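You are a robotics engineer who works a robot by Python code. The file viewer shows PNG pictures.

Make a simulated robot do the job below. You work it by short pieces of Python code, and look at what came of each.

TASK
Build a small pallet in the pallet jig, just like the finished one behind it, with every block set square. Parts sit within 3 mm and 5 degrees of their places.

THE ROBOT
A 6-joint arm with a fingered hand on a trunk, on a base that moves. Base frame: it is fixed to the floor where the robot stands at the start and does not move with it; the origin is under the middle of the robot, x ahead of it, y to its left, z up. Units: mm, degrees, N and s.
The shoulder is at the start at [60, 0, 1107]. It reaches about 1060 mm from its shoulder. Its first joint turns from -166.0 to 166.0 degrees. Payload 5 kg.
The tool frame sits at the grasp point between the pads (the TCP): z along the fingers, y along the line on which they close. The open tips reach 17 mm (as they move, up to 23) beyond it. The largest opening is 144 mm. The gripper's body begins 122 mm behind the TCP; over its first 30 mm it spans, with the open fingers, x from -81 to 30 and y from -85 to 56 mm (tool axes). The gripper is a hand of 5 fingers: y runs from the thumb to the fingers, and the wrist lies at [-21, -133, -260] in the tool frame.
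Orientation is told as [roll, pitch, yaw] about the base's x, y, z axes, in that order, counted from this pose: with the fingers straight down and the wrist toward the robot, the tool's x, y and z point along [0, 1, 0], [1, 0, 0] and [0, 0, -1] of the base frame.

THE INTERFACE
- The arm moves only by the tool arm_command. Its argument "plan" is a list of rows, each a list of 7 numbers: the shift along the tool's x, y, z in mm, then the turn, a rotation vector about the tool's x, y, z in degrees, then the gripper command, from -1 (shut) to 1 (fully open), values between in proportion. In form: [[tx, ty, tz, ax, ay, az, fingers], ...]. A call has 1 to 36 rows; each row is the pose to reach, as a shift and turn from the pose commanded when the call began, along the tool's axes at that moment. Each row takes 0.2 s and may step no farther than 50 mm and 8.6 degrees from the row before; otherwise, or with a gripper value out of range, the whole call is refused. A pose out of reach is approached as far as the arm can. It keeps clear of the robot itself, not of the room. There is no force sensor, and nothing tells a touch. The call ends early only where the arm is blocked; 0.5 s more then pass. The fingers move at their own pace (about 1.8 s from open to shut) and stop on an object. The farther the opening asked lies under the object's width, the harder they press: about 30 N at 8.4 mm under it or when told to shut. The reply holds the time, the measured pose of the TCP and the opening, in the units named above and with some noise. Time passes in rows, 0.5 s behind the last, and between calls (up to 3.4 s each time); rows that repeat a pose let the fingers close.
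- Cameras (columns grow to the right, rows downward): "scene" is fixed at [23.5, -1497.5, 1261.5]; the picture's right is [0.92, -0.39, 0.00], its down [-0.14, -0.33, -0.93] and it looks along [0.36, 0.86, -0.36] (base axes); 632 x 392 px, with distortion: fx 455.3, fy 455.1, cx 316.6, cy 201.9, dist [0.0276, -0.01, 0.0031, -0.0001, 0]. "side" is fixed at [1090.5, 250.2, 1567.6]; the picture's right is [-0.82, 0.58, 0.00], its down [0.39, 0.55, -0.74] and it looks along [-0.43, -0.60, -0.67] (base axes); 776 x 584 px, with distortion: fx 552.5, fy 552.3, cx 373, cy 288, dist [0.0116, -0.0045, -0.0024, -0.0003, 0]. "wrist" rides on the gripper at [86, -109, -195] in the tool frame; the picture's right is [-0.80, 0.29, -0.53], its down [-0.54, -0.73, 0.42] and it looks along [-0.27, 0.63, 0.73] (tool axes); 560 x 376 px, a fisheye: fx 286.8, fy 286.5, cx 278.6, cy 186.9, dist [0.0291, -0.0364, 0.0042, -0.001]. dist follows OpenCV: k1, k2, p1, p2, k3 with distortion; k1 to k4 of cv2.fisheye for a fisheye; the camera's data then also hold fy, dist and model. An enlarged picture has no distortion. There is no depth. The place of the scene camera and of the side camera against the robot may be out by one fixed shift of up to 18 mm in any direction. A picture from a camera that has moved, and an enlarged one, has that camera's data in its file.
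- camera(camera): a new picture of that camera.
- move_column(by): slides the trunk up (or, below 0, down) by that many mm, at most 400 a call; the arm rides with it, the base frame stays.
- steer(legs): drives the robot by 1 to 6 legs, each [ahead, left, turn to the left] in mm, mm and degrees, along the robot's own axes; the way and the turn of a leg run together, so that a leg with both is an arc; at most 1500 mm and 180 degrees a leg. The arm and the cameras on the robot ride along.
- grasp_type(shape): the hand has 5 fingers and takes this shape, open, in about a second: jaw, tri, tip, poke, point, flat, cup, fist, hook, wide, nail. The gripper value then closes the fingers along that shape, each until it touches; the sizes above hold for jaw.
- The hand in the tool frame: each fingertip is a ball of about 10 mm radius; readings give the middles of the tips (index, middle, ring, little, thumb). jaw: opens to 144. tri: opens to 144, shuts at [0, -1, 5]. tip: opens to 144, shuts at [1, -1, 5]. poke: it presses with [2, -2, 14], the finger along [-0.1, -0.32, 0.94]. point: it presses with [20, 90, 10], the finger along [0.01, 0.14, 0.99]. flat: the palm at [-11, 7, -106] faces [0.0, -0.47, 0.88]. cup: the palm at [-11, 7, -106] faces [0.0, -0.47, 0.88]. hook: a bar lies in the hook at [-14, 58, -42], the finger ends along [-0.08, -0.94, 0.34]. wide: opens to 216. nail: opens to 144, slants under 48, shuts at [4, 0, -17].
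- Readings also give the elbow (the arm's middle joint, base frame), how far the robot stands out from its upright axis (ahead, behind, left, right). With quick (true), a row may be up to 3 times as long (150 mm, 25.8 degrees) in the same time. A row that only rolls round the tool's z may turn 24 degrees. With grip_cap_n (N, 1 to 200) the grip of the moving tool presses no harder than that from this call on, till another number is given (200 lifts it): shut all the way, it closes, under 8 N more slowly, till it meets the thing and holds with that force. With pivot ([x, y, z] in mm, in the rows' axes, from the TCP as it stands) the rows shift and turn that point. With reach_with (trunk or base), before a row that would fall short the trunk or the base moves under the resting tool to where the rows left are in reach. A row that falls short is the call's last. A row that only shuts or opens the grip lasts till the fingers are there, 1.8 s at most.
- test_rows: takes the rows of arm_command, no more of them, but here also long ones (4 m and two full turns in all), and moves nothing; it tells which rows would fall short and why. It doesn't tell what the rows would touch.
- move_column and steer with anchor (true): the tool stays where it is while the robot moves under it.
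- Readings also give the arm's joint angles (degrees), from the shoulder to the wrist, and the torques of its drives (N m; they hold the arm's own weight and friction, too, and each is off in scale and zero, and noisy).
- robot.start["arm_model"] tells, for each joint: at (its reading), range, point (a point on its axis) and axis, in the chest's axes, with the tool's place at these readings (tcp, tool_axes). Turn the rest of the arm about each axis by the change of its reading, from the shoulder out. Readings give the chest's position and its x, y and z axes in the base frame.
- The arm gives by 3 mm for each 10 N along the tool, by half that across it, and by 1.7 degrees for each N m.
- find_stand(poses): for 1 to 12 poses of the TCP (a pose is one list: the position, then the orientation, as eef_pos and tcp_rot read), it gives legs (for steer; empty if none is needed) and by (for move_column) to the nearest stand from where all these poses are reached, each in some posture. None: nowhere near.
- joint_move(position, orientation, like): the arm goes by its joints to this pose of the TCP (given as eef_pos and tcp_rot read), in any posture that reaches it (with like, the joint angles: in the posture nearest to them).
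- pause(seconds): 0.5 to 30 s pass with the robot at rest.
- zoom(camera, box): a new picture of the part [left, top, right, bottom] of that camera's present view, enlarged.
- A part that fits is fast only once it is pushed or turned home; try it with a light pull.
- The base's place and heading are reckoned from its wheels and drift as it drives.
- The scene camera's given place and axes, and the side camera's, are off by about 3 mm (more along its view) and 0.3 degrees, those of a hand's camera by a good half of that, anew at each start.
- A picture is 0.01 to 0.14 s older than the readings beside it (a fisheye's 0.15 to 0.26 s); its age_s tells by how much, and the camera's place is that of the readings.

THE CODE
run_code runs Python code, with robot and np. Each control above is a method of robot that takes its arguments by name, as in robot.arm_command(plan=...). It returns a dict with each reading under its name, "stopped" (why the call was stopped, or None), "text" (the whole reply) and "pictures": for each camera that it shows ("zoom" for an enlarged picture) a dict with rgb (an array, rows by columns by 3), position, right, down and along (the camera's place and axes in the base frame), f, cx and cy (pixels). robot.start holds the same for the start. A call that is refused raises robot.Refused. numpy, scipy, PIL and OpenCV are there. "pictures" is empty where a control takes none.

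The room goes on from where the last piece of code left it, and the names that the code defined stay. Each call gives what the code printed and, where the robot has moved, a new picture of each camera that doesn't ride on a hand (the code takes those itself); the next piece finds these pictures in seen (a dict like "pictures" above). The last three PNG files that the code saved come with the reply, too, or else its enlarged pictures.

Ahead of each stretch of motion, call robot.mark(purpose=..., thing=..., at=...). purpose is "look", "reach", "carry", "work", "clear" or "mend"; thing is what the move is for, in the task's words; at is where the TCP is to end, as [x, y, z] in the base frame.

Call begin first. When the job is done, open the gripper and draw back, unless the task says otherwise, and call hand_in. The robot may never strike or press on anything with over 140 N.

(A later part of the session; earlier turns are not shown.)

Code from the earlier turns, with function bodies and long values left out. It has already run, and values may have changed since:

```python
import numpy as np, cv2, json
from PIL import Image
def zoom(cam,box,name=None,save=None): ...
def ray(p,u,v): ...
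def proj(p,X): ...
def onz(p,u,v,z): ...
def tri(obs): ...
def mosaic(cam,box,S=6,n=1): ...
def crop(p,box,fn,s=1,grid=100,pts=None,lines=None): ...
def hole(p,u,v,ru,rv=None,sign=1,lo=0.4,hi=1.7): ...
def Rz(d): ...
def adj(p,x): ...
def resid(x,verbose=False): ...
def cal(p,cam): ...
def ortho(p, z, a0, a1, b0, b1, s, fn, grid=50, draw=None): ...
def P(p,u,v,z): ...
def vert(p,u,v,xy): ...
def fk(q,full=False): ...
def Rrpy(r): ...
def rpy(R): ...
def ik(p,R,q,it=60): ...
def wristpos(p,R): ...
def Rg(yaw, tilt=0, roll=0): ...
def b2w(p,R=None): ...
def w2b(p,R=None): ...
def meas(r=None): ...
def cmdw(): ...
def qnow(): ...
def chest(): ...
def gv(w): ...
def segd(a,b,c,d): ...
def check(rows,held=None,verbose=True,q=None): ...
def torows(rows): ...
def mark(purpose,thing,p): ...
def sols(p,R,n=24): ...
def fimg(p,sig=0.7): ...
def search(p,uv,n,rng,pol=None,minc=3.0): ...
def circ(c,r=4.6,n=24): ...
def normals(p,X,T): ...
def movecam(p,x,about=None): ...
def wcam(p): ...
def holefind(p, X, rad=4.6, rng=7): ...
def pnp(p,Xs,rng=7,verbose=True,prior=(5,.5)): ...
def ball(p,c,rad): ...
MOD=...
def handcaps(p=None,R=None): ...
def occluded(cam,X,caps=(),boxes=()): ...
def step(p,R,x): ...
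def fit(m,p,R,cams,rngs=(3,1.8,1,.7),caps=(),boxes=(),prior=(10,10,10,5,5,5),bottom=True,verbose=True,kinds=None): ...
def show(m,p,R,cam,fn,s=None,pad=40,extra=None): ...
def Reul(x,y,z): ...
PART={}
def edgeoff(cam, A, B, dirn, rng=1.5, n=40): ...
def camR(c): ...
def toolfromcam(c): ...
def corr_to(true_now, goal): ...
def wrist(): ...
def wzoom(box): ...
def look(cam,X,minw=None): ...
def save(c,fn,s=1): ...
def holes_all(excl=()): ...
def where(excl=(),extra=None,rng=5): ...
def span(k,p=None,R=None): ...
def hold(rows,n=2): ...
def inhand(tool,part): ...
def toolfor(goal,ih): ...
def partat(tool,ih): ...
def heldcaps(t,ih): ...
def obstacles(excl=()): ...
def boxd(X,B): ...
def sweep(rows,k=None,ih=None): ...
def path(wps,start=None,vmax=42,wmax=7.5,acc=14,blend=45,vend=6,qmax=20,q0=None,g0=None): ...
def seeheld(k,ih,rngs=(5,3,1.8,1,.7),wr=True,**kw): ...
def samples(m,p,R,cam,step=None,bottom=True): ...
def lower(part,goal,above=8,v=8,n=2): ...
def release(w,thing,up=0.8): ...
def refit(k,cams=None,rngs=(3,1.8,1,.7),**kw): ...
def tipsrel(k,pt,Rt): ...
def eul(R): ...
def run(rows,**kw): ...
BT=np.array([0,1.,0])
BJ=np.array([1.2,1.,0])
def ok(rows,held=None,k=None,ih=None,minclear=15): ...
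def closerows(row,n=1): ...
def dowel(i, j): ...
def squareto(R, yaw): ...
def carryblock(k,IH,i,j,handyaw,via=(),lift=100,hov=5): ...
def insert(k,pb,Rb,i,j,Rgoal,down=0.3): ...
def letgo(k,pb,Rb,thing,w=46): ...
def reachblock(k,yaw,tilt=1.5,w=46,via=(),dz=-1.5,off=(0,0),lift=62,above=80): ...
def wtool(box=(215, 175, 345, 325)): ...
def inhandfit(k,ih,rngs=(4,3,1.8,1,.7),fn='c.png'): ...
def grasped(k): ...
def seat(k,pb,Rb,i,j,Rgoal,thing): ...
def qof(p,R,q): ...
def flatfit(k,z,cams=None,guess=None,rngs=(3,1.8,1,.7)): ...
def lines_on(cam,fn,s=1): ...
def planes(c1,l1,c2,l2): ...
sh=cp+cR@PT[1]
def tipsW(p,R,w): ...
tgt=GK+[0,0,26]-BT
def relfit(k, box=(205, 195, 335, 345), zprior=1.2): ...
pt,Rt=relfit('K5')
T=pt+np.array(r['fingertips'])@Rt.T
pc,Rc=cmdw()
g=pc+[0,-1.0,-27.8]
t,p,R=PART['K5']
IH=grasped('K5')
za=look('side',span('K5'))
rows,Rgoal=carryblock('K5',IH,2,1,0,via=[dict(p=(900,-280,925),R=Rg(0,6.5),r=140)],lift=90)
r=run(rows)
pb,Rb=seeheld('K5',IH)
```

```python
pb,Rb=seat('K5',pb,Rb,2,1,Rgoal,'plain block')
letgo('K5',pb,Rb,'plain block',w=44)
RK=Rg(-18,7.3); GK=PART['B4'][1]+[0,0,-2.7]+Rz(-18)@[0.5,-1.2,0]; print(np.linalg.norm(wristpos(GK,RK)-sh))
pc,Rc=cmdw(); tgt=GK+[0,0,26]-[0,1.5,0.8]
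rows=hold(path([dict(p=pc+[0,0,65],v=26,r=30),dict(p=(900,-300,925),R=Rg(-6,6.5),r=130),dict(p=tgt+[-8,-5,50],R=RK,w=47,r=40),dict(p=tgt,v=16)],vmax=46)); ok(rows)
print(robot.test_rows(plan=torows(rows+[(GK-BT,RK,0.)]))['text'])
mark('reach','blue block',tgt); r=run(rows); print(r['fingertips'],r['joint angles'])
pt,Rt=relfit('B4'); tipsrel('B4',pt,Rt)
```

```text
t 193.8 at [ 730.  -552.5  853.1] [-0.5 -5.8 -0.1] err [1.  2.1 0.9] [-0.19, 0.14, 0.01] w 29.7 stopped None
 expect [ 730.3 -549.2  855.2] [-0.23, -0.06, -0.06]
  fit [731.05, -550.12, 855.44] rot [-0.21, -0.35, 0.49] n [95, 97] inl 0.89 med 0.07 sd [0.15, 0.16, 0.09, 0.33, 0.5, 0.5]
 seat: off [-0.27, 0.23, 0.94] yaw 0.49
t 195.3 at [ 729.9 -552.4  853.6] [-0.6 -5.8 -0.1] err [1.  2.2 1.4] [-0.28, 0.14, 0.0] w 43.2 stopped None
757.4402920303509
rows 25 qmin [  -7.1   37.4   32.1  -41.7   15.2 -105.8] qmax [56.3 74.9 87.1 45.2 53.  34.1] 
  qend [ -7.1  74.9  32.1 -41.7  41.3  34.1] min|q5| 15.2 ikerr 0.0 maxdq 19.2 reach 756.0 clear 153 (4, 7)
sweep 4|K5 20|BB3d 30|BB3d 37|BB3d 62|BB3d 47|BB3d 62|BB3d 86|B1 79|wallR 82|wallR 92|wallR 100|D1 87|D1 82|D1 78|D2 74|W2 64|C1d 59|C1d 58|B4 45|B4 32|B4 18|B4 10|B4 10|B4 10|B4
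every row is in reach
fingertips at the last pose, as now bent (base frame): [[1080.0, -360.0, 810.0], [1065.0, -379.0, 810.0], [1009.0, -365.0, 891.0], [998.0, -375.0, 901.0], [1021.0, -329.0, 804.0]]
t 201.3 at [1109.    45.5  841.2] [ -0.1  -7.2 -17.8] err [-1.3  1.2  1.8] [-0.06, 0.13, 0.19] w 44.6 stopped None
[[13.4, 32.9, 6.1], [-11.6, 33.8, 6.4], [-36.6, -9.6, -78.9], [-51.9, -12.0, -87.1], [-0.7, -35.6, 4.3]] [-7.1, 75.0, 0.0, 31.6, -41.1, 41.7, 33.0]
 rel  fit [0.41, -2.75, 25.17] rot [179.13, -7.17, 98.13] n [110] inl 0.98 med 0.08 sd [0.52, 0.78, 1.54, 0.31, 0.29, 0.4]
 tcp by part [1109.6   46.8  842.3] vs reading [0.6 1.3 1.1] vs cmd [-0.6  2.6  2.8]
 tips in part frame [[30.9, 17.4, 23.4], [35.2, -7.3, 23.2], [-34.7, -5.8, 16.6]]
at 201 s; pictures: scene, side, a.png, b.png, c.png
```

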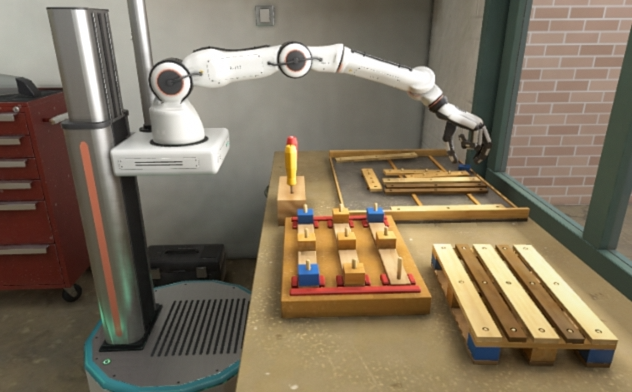

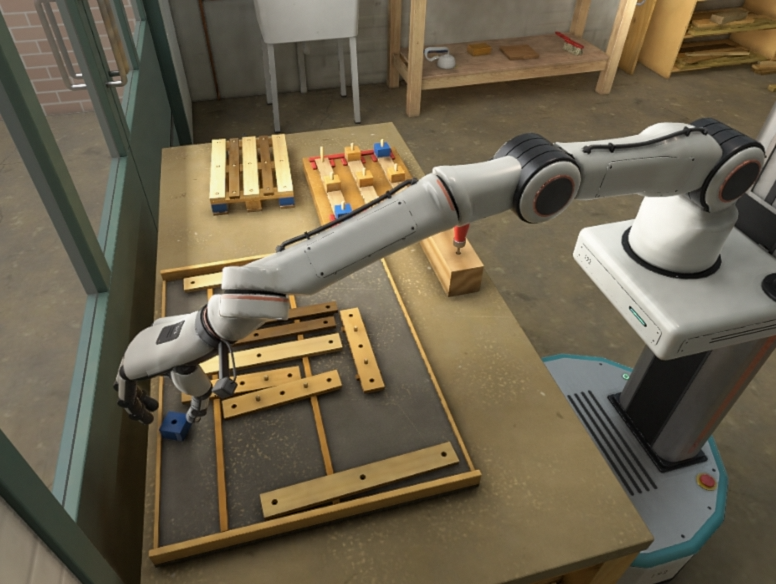

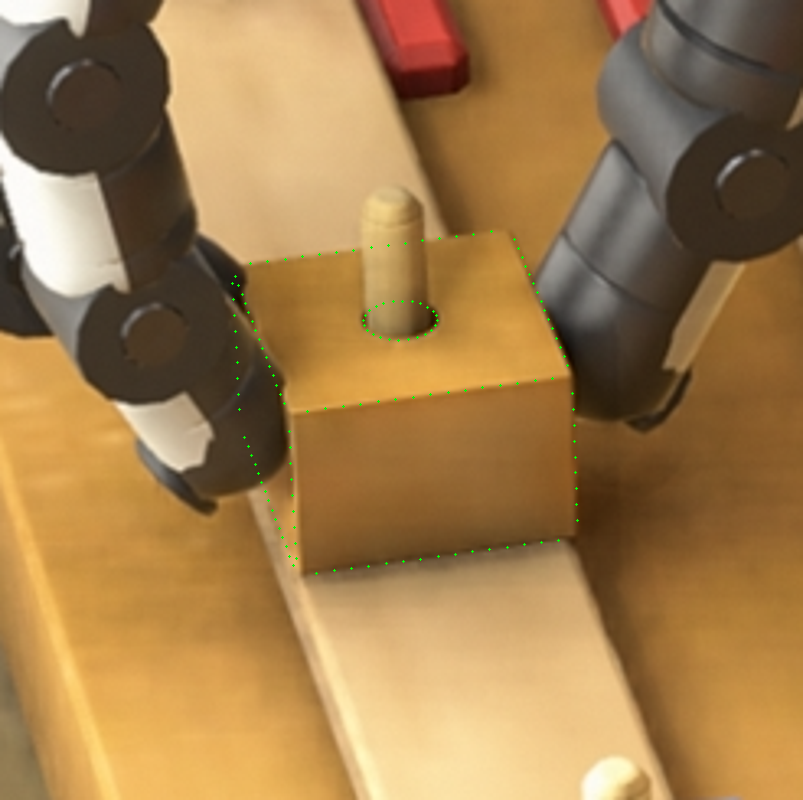

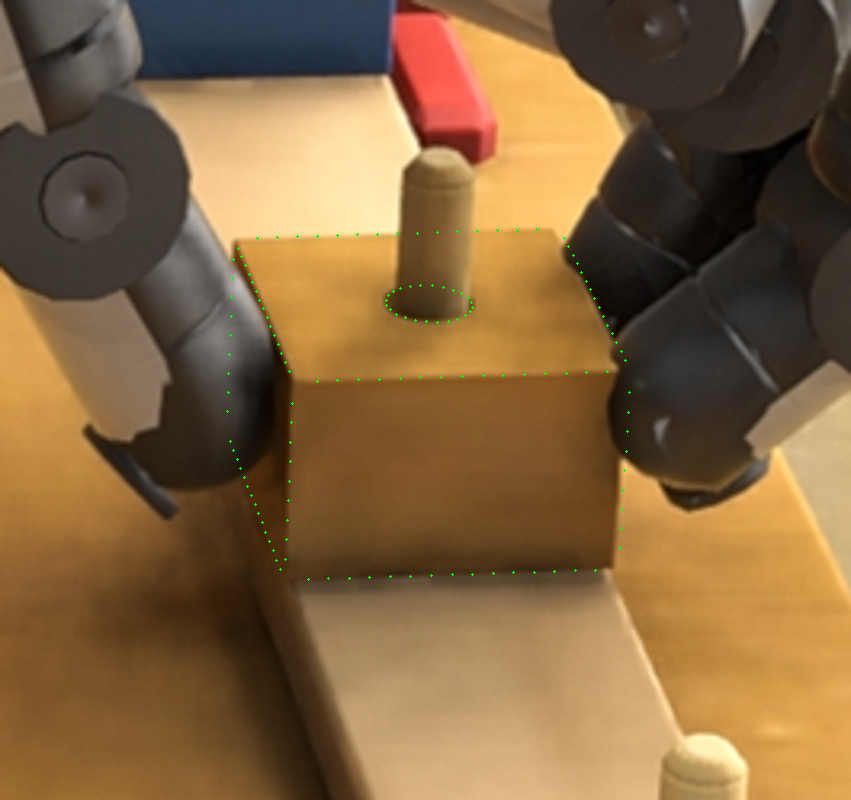

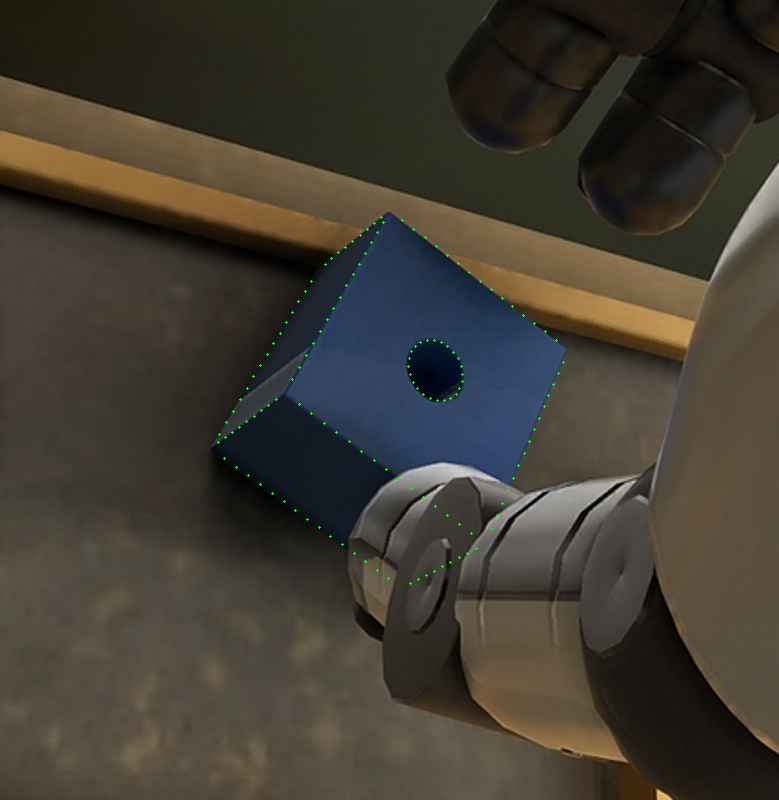

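```python
pc,Rc=cmdw(); g=pc+[0.3,-1.0,-27.4]
rows=path([dict(p=g,v=10)],vend=3,acc=6); check(rows)
mark('reach','blue block',g); r=run(rows+closerows(rows[-1],2),grip_cap_n=14); print(r['fingertips'])
t,p,R=PART['B4']; PART['B4']=(t,p,Rz(-19))
IH=grasped('B4')
refit('K5')
rows,Rgoal=carryblock('B4',IH,2,2,-90,via=[dict(p=(935,-340,925),R=Rg(-52,7.3),r=140)],lift=90)
```

```text
rows 4 qmin [ -6.9  74.9  31.5 -42.1  39.3  34.6] qmax [ -6.8  77.1  32.7 -41.6  40.4  35.8] 
  qend [ -6.8  77.1  31.5 -42.1  39.3  35.8] min|q5| 39.3 ikerr 0.0 maxdq 1.6 reach 757.0 clear 202 (3, 0)
t 203.6 at [1110.6   43.7  814.2] [ -0.1  -7.2 -17.8] err [0.1 0.5 2.2] [-0.06, 0.13, 0.19] w 29.9 stopped None
[[12.2, 23.1, 5.6], [-13.1, 23.8, 6.8], [-35.8, -9.9, -82.1], [-51.5, -11.2, -90.8], [-0.6, -29.0, 3.5]]
 in hand  fit [1.51, -2.13, -1.95] rot [-179.88, -5.98, 91.44] n [99] inl 0.97 med 0.05 sd [0.75, 1.14, 2.04, 1.08, 0.75, 0.46]
 tips in part frame [[25.6, 11.3, -4.9], [27.1, -14.0, -5.9], [-26.1, -2.8, -8.2]]
K5  fit [731.44, -549.97, 854.74] rot [-0.02, 0.45, 0.73] n [132, 138] inl 0.90 med 0.09 sd [0.11, 0.17, 0.09, 0.37, 0.45, 0.48]
hover [ 728.5 -685.5  900.3] [ -0.3  -6.  -88.6]
rows 27 qmin [ -6.8  43.6  32.3 -59.3  34.9  31.9] qmax [ 45.3  75.7  76.3 -40.7  51.2  63.2] 
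  qend [ 45.3  58.4  53.3 -56.5  50.4  56.1] min|q5| 34.9 ikerr 0.0 maxdq 8.5 reach 756.0 clear 207 (0, 0)
sweep 16|floor|10.7|floor 41|floor|29.0|C1 62|C1|48.0|C1 74|C1|65.1|C1 71|C1d|66.9|C1d 76|C1d|69.7|C1d 84|W2|79.0|W2 86|D2|81.3|D2 88|D1|83.6|D1 93|D1|86.6|D1 93|wallR|89.1|wallR 83|wallR|75.0|wallR 81|wallR|74.4|wallR 80|wallR|75.5|wallR 91|wallR|86.3|wallR 112|wallR|109.0|jig 90|pallet|90.2|pallet 77|pallet|71.2|pallet 72|K5|61.8|K5 54|BB3d|45.9|BB3d 49|BB3d|50.5|BB3d 36|BB3d|28.5|BB3d 39|BB3d|26.3|BB3d 26|BB3d|15.3|BB3d 18|BB3d|5.6|BB3d 18|BB3d|5.6|BB3d 18|BB3d|5.6|BB3d
at 204 s; pictures: scene, side, c.png
```

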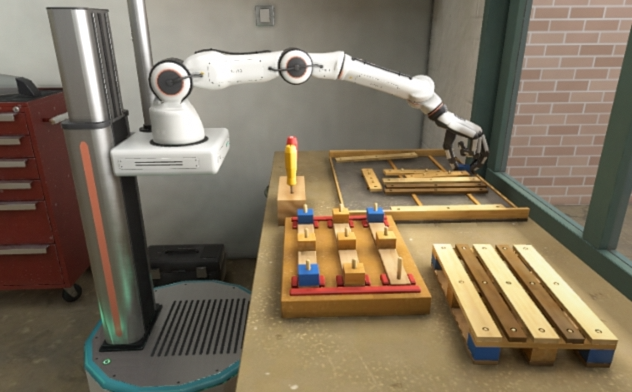

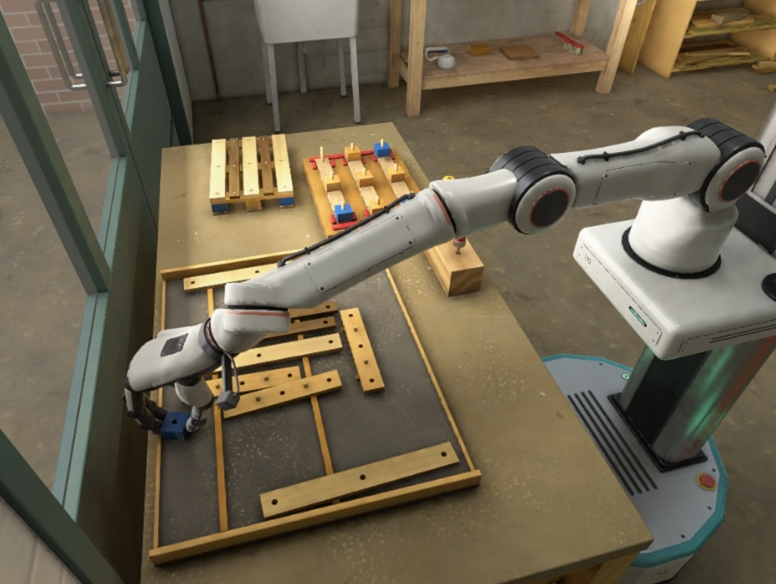

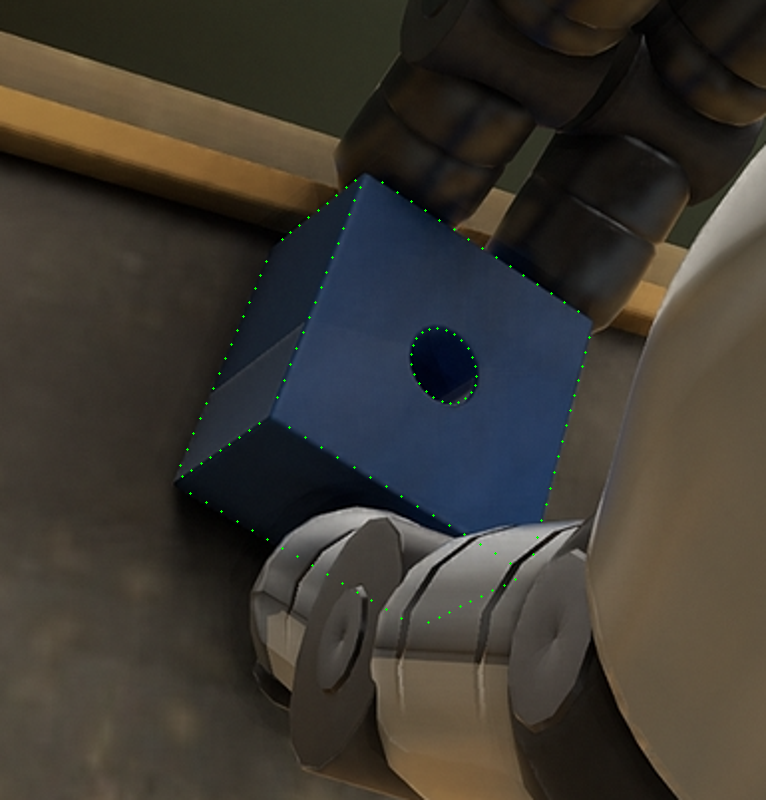

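```python
import inspect
print(cmdw()[0], meas()[0])
mark('carry','blue block',rows[-1][0]); r=run(rows)
pb,Rb=seeheld('B4',IH)
print(pb, eul(Rb), pb-dowel(2,2))
```

```text
[1110.5   43.2  812. ] [1110.6   43.7  814.2]
t 209.8 at [ 729.7 -682.8  902.4] [ -0.1  -6.  -88.5] err [1.2 2.7 2.1] [-0.02, -0.17, 0.16] w 30.9 stopped None
 expect [ 731.2 -680.4  904.1] [0.17, -0.02, -89.94]
  fit [733.44, -681.18, 905.94] rot [0.95, -0.01, -88.36] n [68, 19] inl 0.97 med 0.06 sd [0.16, 0.54, 0.27, 0.82, 0.74, 0.55]
[ 733.4 -681.2  905.9] [  1.   -0.  -88.4] [ 2.3  0.9 74.9]
at 210 s; pictures: scene, side, a.png, b.png
```

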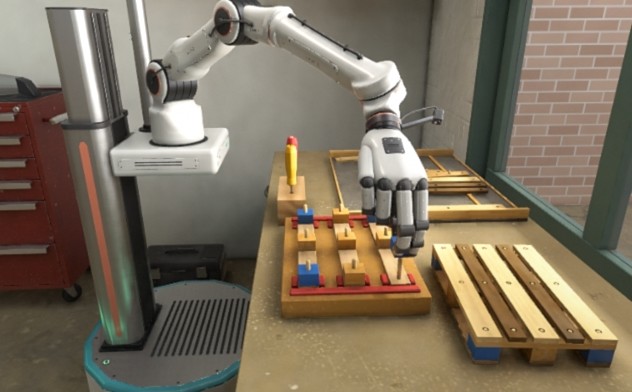

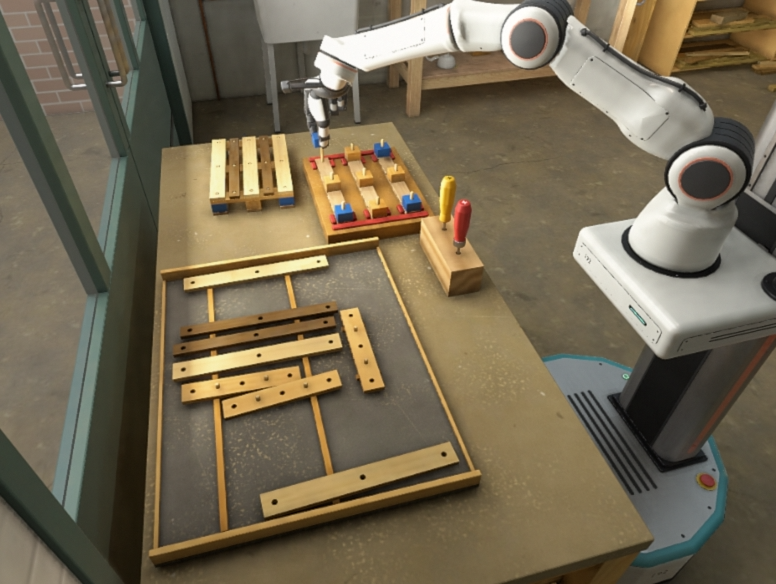

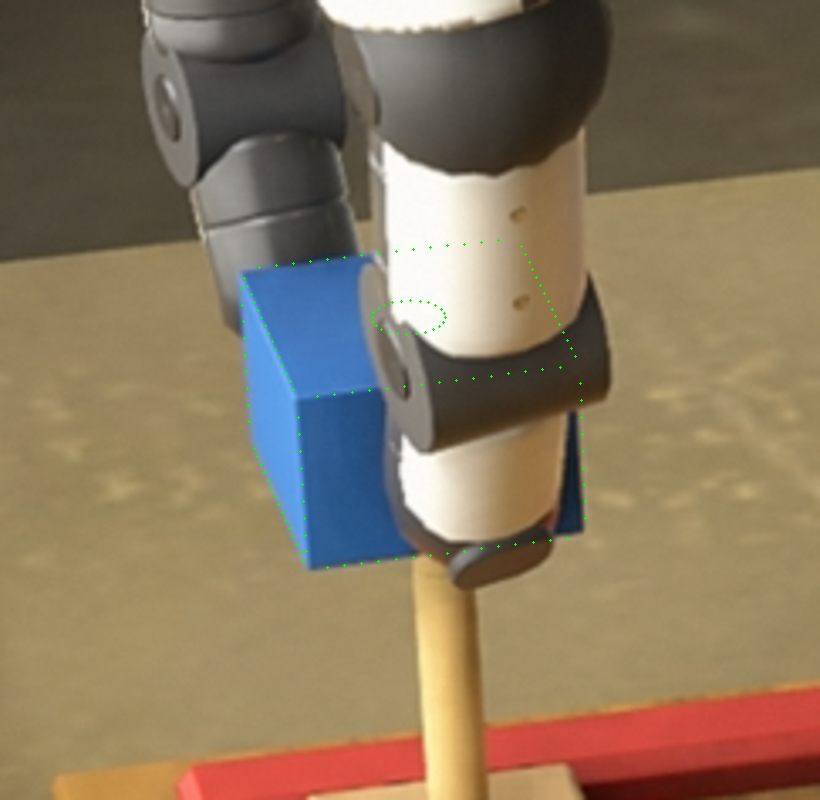

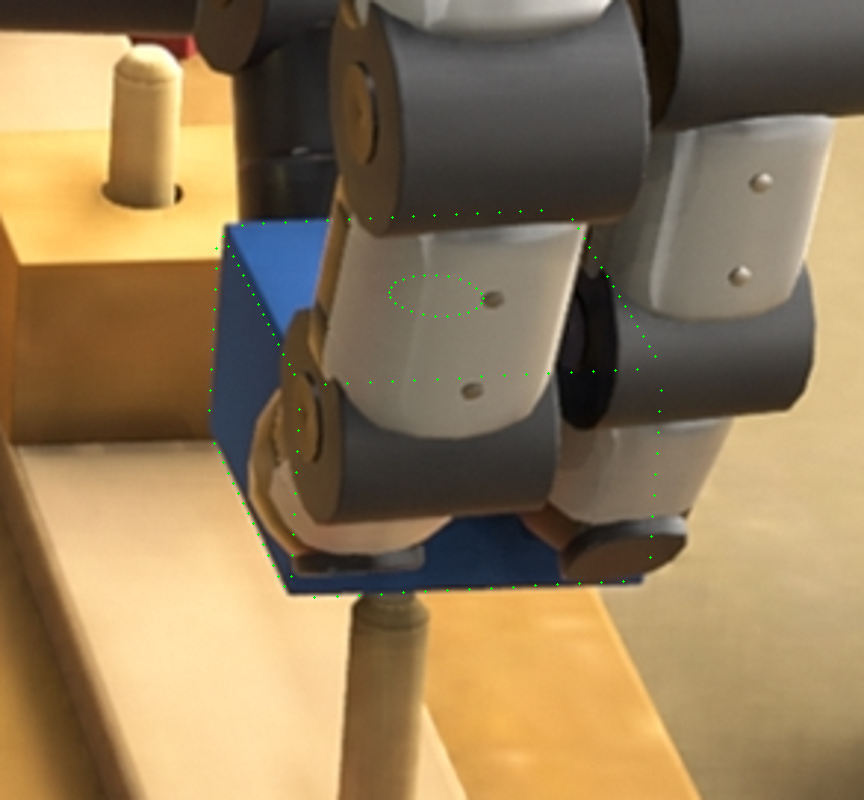

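```python
ih2=inhand(meas(),(pb,Rb))
pb2,Rb2=seeheld('B4',ih2,rngs=(2,1.2,.8,.6))
print(pb2-pb)
pb=(pb+pb2)/2
pb,Rb=seat('B4',pb,Rb2,2,2,Rgoal,'blue block')
```

```text
expect [ 733.4 -681.2  905.9] [0.95, -0.01, -88.36]
  fit [733.48, -681.3, 906.03] rot [0.94, 0.04, -88.38] n [68, 19] inl 0.98 med 0.06 sd [0.16, 0.54, 0.27, 0.84, 0.74, 0.55]
[ 0.  -0.1  0.1]
t 211.7 at [ 726.1 -684.3  852. ] [ -1.1  -5.9 -89.9] err [0.1 1.9 3.3] [0.11, -0.12, 0.38] w 31.0 stopped None
 expect [ 729.9 -682.8  855.5] [-0.05, 0.14, -89.88]
  fit [730.0, -682.65, 854.66] rot [1.24, -0.11, -89.83] n [63, 17] inl 0.97 med 0.07 sd [0.17, 0.58, 0.31, 0.88, 0.8, 0.64]
 seat: off [-1.16, -0.54, 0.16] yaw 0.17
at 212 s; pictures: scene, side, a.png, b.png
```

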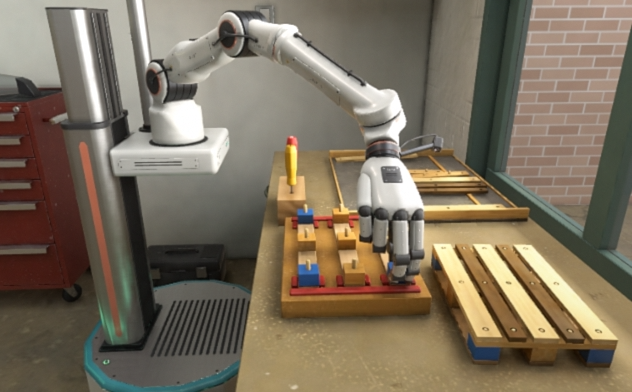

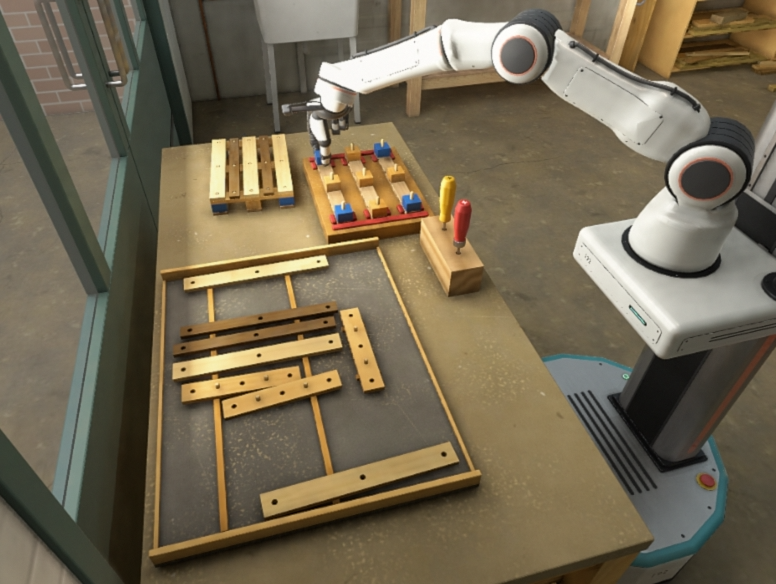

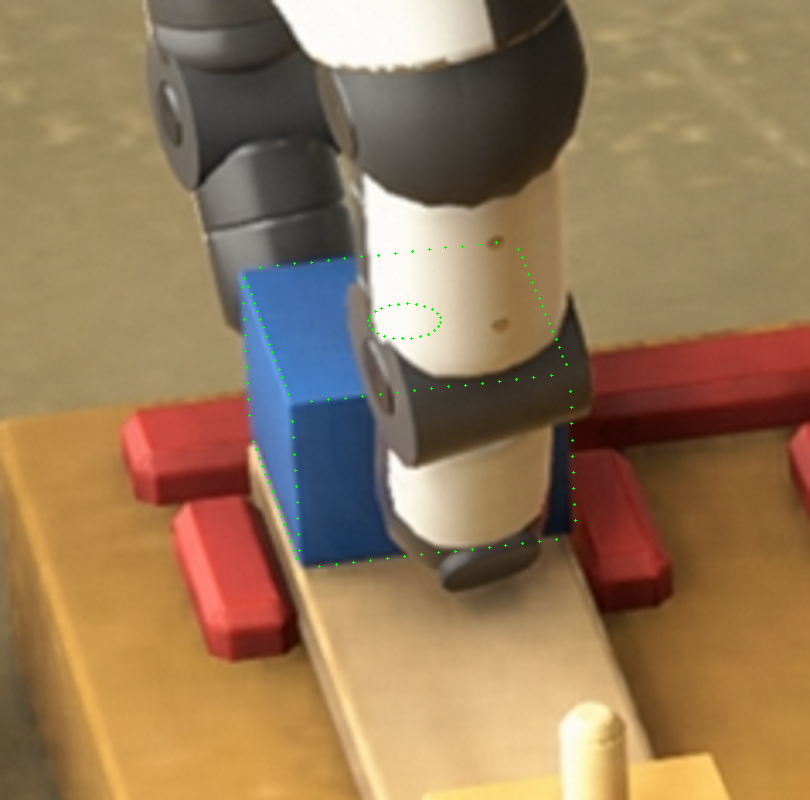

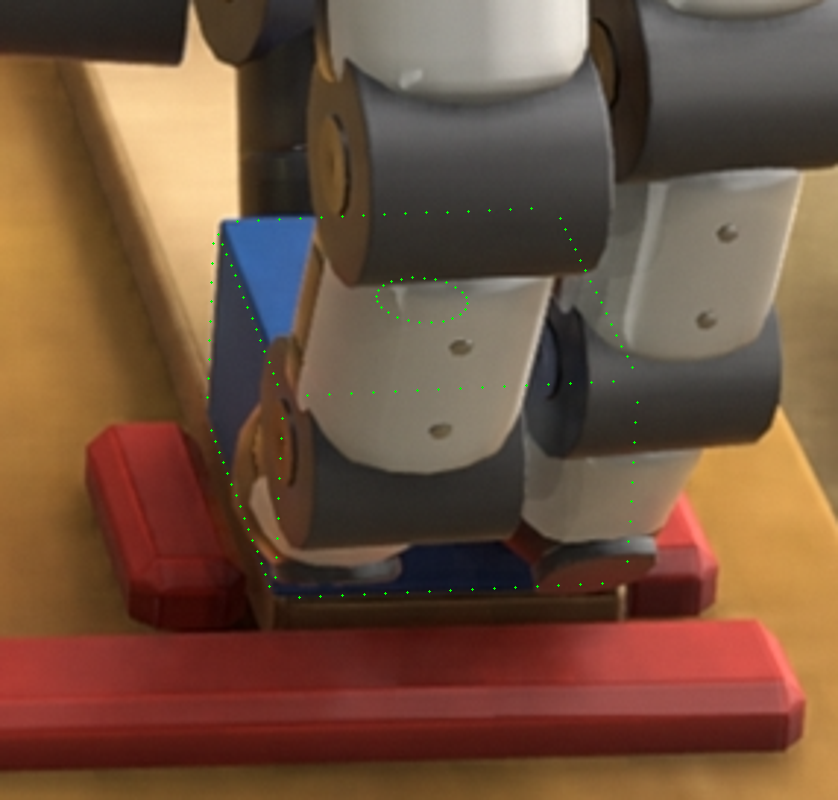

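```python
letgo('B4',pb,Rb,'blue block')
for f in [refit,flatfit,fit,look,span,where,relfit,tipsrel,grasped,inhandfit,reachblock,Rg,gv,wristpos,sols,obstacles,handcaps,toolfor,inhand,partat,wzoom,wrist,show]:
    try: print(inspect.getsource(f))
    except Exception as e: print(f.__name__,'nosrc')
print(MOD); print(BT,BJ)
for k,v in PART.items(): print(k,v[0],v[1],eul(v[2]))
```

```text
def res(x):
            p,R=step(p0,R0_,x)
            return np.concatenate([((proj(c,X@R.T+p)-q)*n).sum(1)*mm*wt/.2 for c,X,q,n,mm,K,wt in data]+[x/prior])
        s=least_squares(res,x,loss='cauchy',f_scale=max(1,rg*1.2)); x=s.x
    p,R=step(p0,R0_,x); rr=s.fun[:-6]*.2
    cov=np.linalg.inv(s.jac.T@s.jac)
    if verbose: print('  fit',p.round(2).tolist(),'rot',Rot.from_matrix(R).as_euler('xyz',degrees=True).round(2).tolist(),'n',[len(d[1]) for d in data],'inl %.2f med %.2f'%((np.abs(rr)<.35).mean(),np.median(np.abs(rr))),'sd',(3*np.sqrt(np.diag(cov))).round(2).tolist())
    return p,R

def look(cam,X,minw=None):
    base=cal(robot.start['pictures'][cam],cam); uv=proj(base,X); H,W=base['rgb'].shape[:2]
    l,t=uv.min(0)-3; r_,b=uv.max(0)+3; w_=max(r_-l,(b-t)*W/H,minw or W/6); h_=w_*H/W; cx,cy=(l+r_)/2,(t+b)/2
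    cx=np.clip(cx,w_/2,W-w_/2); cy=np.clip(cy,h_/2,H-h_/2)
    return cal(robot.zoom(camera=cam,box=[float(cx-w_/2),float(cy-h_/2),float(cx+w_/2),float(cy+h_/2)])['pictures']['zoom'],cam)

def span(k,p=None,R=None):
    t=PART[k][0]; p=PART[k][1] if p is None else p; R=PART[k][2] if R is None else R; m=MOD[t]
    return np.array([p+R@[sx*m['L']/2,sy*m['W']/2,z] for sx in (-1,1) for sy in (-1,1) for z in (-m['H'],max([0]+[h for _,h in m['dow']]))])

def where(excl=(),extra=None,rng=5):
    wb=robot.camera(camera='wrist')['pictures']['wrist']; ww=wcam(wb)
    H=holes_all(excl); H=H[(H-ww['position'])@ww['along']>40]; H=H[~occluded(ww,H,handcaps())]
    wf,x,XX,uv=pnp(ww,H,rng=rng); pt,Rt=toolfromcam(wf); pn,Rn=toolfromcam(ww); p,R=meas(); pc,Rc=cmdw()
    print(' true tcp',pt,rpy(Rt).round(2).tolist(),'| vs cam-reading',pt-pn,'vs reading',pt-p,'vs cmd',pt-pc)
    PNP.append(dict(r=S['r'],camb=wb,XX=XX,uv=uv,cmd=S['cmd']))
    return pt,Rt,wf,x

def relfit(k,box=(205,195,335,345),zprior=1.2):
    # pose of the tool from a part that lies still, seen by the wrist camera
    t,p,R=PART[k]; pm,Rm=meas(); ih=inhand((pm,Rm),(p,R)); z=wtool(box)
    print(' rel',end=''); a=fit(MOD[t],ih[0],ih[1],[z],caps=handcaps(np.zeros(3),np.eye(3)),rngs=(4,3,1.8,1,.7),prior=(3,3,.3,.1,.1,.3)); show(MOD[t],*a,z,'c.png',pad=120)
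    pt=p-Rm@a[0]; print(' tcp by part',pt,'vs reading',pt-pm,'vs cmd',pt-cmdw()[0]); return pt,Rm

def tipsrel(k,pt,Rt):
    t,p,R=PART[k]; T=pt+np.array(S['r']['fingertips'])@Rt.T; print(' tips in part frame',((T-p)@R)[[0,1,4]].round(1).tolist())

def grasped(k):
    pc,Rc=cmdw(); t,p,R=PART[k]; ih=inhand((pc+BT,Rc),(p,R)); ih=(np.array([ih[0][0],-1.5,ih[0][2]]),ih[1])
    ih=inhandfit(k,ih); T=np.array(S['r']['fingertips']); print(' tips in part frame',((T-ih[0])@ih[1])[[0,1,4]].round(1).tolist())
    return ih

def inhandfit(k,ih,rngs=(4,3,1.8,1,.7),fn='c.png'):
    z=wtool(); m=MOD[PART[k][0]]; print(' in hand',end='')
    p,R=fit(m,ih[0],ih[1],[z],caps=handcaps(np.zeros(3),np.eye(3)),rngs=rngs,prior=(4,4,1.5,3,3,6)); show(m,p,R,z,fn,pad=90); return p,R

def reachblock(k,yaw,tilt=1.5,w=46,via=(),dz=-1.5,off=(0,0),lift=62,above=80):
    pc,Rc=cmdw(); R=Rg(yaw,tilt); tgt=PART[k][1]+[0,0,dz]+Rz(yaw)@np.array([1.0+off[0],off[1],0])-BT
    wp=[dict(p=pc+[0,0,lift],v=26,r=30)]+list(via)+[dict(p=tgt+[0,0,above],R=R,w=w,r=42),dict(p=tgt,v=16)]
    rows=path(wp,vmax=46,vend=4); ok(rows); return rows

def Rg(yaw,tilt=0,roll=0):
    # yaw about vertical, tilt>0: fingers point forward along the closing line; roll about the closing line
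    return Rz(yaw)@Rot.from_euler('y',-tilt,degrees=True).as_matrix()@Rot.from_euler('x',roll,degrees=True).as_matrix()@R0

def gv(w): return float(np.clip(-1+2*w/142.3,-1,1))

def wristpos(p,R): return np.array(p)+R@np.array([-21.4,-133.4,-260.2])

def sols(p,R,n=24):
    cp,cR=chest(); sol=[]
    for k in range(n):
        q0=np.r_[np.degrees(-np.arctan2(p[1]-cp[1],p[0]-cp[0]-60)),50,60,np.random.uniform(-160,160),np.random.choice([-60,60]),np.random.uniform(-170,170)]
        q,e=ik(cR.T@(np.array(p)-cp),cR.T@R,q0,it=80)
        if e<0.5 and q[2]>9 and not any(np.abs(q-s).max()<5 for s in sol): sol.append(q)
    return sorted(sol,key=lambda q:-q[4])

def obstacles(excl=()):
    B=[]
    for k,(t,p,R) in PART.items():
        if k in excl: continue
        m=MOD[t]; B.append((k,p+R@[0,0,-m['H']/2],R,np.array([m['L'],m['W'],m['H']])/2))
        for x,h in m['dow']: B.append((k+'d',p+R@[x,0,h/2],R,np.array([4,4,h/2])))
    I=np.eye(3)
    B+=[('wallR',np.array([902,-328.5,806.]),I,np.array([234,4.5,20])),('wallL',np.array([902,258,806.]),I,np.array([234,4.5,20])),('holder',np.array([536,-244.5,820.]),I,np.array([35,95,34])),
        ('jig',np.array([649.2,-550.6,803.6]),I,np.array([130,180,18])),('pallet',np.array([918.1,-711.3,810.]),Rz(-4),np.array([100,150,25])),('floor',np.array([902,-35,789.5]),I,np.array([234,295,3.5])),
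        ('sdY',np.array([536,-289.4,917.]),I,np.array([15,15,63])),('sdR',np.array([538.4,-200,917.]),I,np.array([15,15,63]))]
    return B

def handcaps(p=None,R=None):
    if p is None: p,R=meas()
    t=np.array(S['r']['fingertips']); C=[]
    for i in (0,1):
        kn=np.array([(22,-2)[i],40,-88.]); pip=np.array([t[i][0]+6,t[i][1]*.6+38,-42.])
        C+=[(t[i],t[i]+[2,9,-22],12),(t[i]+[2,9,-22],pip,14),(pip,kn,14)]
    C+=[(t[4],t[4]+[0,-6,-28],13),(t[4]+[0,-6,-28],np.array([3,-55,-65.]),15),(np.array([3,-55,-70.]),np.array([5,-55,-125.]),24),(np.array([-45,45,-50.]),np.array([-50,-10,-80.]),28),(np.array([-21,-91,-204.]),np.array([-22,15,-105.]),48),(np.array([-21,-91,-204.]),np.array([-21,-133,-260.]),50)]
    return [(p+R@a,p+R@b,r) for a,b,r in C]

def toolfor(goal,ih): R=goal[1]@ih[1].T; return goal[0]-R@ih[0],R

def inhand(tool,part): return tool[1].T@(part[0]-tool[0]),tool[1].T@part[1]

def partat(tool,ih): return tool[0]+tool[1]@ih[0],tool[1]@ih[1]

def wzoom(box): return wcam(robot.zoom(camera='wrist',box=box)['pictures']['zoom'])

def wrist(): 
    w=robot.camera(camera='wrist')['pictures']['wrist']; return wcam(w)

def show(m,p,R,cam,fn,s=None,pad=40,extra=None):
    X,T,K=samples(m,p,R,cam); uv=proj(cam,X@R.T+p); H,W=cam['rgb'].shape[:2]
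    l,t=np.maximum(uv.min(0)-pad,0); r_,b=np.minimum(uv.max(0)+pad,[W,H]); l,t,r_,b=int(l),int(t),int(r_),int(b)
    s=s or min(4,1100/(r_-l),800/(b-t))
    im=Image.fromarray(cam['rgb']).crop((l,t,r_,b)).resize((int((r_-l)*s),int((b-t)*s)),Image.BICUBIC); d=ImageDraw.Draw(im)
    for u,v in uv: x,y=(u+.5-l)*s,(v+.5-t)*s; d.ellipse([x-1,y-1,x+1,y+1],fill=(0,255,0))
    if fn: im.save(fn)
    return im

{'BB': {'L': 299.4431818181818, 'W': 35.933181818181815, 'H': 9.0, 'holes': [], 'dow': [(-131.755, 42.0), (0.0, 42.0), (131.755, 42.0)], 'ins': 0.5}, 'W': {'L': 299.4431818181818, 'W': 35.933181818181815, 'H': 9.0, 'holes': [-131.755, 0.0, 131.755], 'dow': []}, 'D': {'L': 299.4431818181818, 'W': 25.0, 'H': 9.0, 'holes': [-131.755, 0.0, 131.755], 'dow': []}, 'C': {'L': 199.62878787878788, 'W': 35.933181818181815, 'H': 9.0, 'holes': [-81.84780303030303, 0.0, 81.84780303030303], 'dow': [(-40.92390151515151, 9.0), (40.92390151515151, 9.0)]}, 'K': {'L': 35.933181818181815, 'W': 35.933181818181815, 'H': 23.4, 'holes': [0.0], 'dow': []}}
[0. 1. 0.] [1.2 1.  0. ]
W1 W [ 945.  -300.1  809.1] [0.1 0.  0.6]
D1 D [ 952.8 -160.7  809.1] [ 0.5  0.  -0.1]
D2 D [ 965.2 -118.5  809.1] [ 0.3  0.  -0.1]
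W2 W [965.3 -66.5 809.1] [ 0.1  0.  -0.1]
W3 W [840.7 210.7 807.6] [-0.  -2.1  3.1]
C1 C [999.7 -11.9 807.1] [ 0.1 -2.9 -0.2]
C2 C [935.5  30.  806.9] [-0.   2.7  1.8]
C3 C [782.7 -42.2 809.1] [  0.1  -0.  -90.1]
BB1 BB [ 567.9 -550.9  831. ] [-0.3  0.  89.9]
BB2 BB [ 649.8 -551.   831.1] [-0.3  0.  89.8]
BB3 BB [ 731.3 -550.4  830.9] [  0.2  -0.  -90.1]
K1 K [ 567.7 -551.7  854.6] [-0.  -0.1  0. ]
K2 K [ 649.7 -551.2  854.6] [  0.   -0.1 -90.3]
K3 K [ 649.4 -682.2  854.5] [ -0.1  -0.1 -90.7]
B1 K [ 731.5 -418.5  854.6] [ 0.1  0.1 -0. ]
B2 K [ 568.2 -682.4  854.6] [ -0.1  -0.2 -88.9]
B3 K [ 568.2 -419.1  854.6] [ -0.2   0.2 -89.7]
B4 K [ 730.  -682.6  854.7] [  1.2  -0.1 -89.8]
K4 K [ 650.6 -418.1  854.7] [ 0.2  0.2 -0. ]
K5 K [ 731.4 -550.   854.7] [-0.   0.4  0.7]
at 213 s; pictures: scene, side
```

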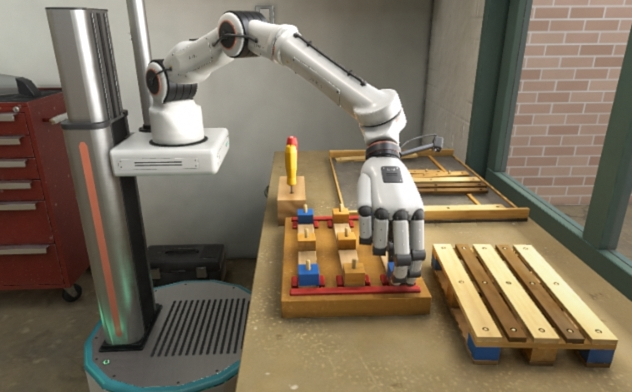

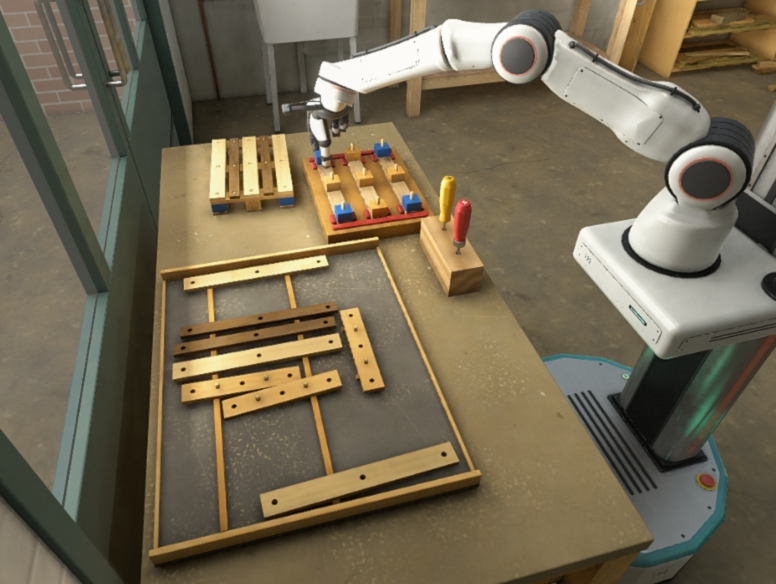

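```python
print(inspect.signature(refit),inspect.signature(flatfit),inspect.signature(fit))
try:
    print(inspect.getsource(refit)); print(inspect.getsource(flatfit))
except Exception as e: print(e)
old={k:PART[k] for k in PART}
z=robot.zoom(camera='side',box=[150,240,410,436])['pictures']['zoom']; Image.fromarray(z['rgb']).resize((1164,876),Image.BICUBIC).save('c.png')
```

```text
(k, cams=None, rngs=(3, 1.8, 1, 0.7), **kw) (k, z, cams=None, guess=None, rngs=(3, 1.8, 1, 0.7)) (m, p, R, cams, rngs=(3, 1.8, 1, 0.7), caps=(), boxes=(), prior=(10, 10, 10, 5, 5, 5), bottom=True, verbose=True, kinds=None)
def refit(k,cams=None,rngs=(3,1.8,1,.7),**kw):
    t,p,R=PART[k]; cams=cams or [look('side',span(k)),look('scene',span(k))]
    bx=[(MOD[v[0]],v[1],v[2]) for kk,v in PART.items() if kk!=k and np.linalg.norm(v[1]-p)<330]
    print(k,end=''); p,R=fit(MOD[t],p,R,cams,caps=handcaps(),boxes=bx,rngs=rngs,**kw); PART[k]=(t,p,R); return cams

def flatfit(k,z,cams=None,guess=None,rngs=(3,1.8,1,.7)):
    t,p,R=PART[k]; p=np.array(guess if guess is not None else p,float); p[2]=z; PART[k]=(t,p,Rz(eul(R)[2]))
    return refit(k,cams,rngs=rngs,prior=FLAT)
at 213 s; pictures: c.png
```

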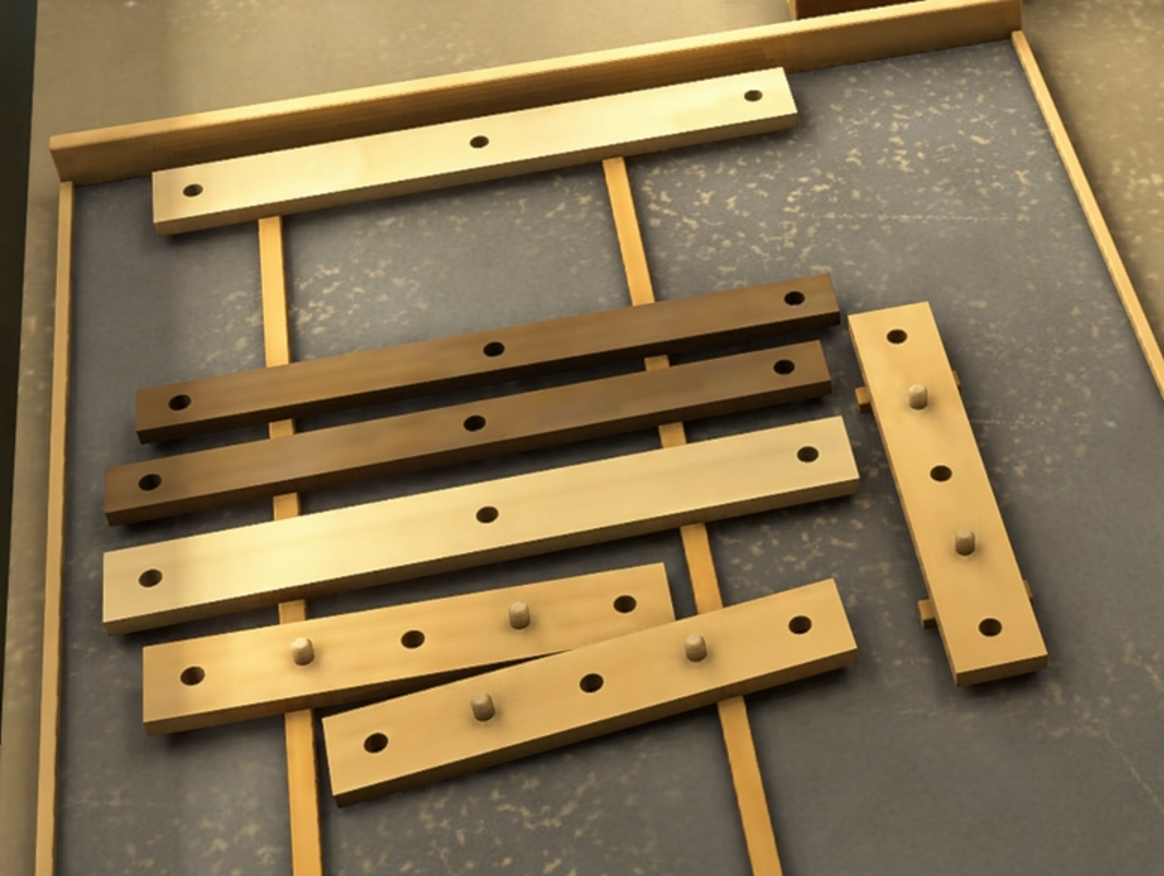

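```python
for k in ['W1','D1','D2','W2','C3']:
    cams=flatfit(k,809.1,cams=[look('side',span(k))]); print('   moved',(PART[k][1]-old[k][1]).round(2))
for k in ['C1','C2','W3']:
    cams=refit(k,cams=[look('side',span(k))],prior=(5,5,.15,.3,.3,3)); print('   moved',(PART[k][1]-old[k][1]).round(2))
print(cmdw(), rpy(cmdw()[1]), qnow())
```

```text
W1  fit [945.11, -300.25, 809.1] rot [-0.0, 0.0, 0.65] n [283] inl 1.00 med 0.07 sd [0.11, 0.12, 0.06, 0.04, 0.03, 0.07]
   moved [ 0.1 -0.1 -0. ]
D1  fit [952.88, -160.12, 809.1] rot [0.0, 0.0, -0.68] n [253] inl 1.00 med 0.06 sd [0.11, 0.1, 0.06, 0.03, 0.03, 0.06]
   moved [0.1 0.6 0. ]
D2  fit [965.29, -118.57, 809.09] rot [0.0, 0.0, -0.11] n [273] inl 1.00 med 0.06 sd [0.11, 0.1, 0.07, 0.03, 0.03, 0.05]
   moved [ 0.1 -0.1  0. ]
W2  fit [965.38, -66.62, 809.1] rot [-0.0, -0.0, -0.11] n [283] inl 1.00 med 0.05 sd [0.1, 0.09, 0.06, 0.03, 0.03, 0.05]
   moved [ 0.1 -0.1 -0. ]
C3  fit [782.72, -42.23, 809.1] rot [-0.0, -0.04, -90.11] n [292] inl 1.00 med 0.03 sd [0.06, 0.1, 0.06, 0.08, 0.03, 0.06]
   moved [ 0.1 -0.1 -0. ]
C1  fit [999.73, -12.27, 807.09] rot [0.02, -2.86, 0.02] n [250] inl 0.99 med 0.05 sd [0.11, 0.33, 0.39, 0.34, 0.46, 0.38]
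   moved [ 0.  -0.3 -0. ]
C2  fit [935.08, 29.15, 807.55] rot [-0.21, 0.47, 2.59] n [177] inl 0.79 med 0.15 sd [0.25, 0.85, 1.08, 0.91, 0.93, 0.72]
   moved [-0.4 -0.8  0.7]
W3  fit [840.75, 210.3, 807.66] rot [-0.22, -2.07, 3.66] n [282] inl 1.00 med 0.03 sd [0.12, 0.23, 0.43, 0.36, 0.24, 0.13]
   moved [ 0.  -0.4  0. ]
(array([ 726. , -686.2,  848.7]), array([[ 1. , -0. , -0. ],
       [-0. , -1. , -0.1],
       [-0. ,  0.1, -1. ]])) [ -1.2  -6.  -90.3] [ 44.7  62.6  52.5 -59.7  49.8  61.1]
at 213 s; pictures: 398_zoom.png, 399_zoom.png, 400_zoom.png
```

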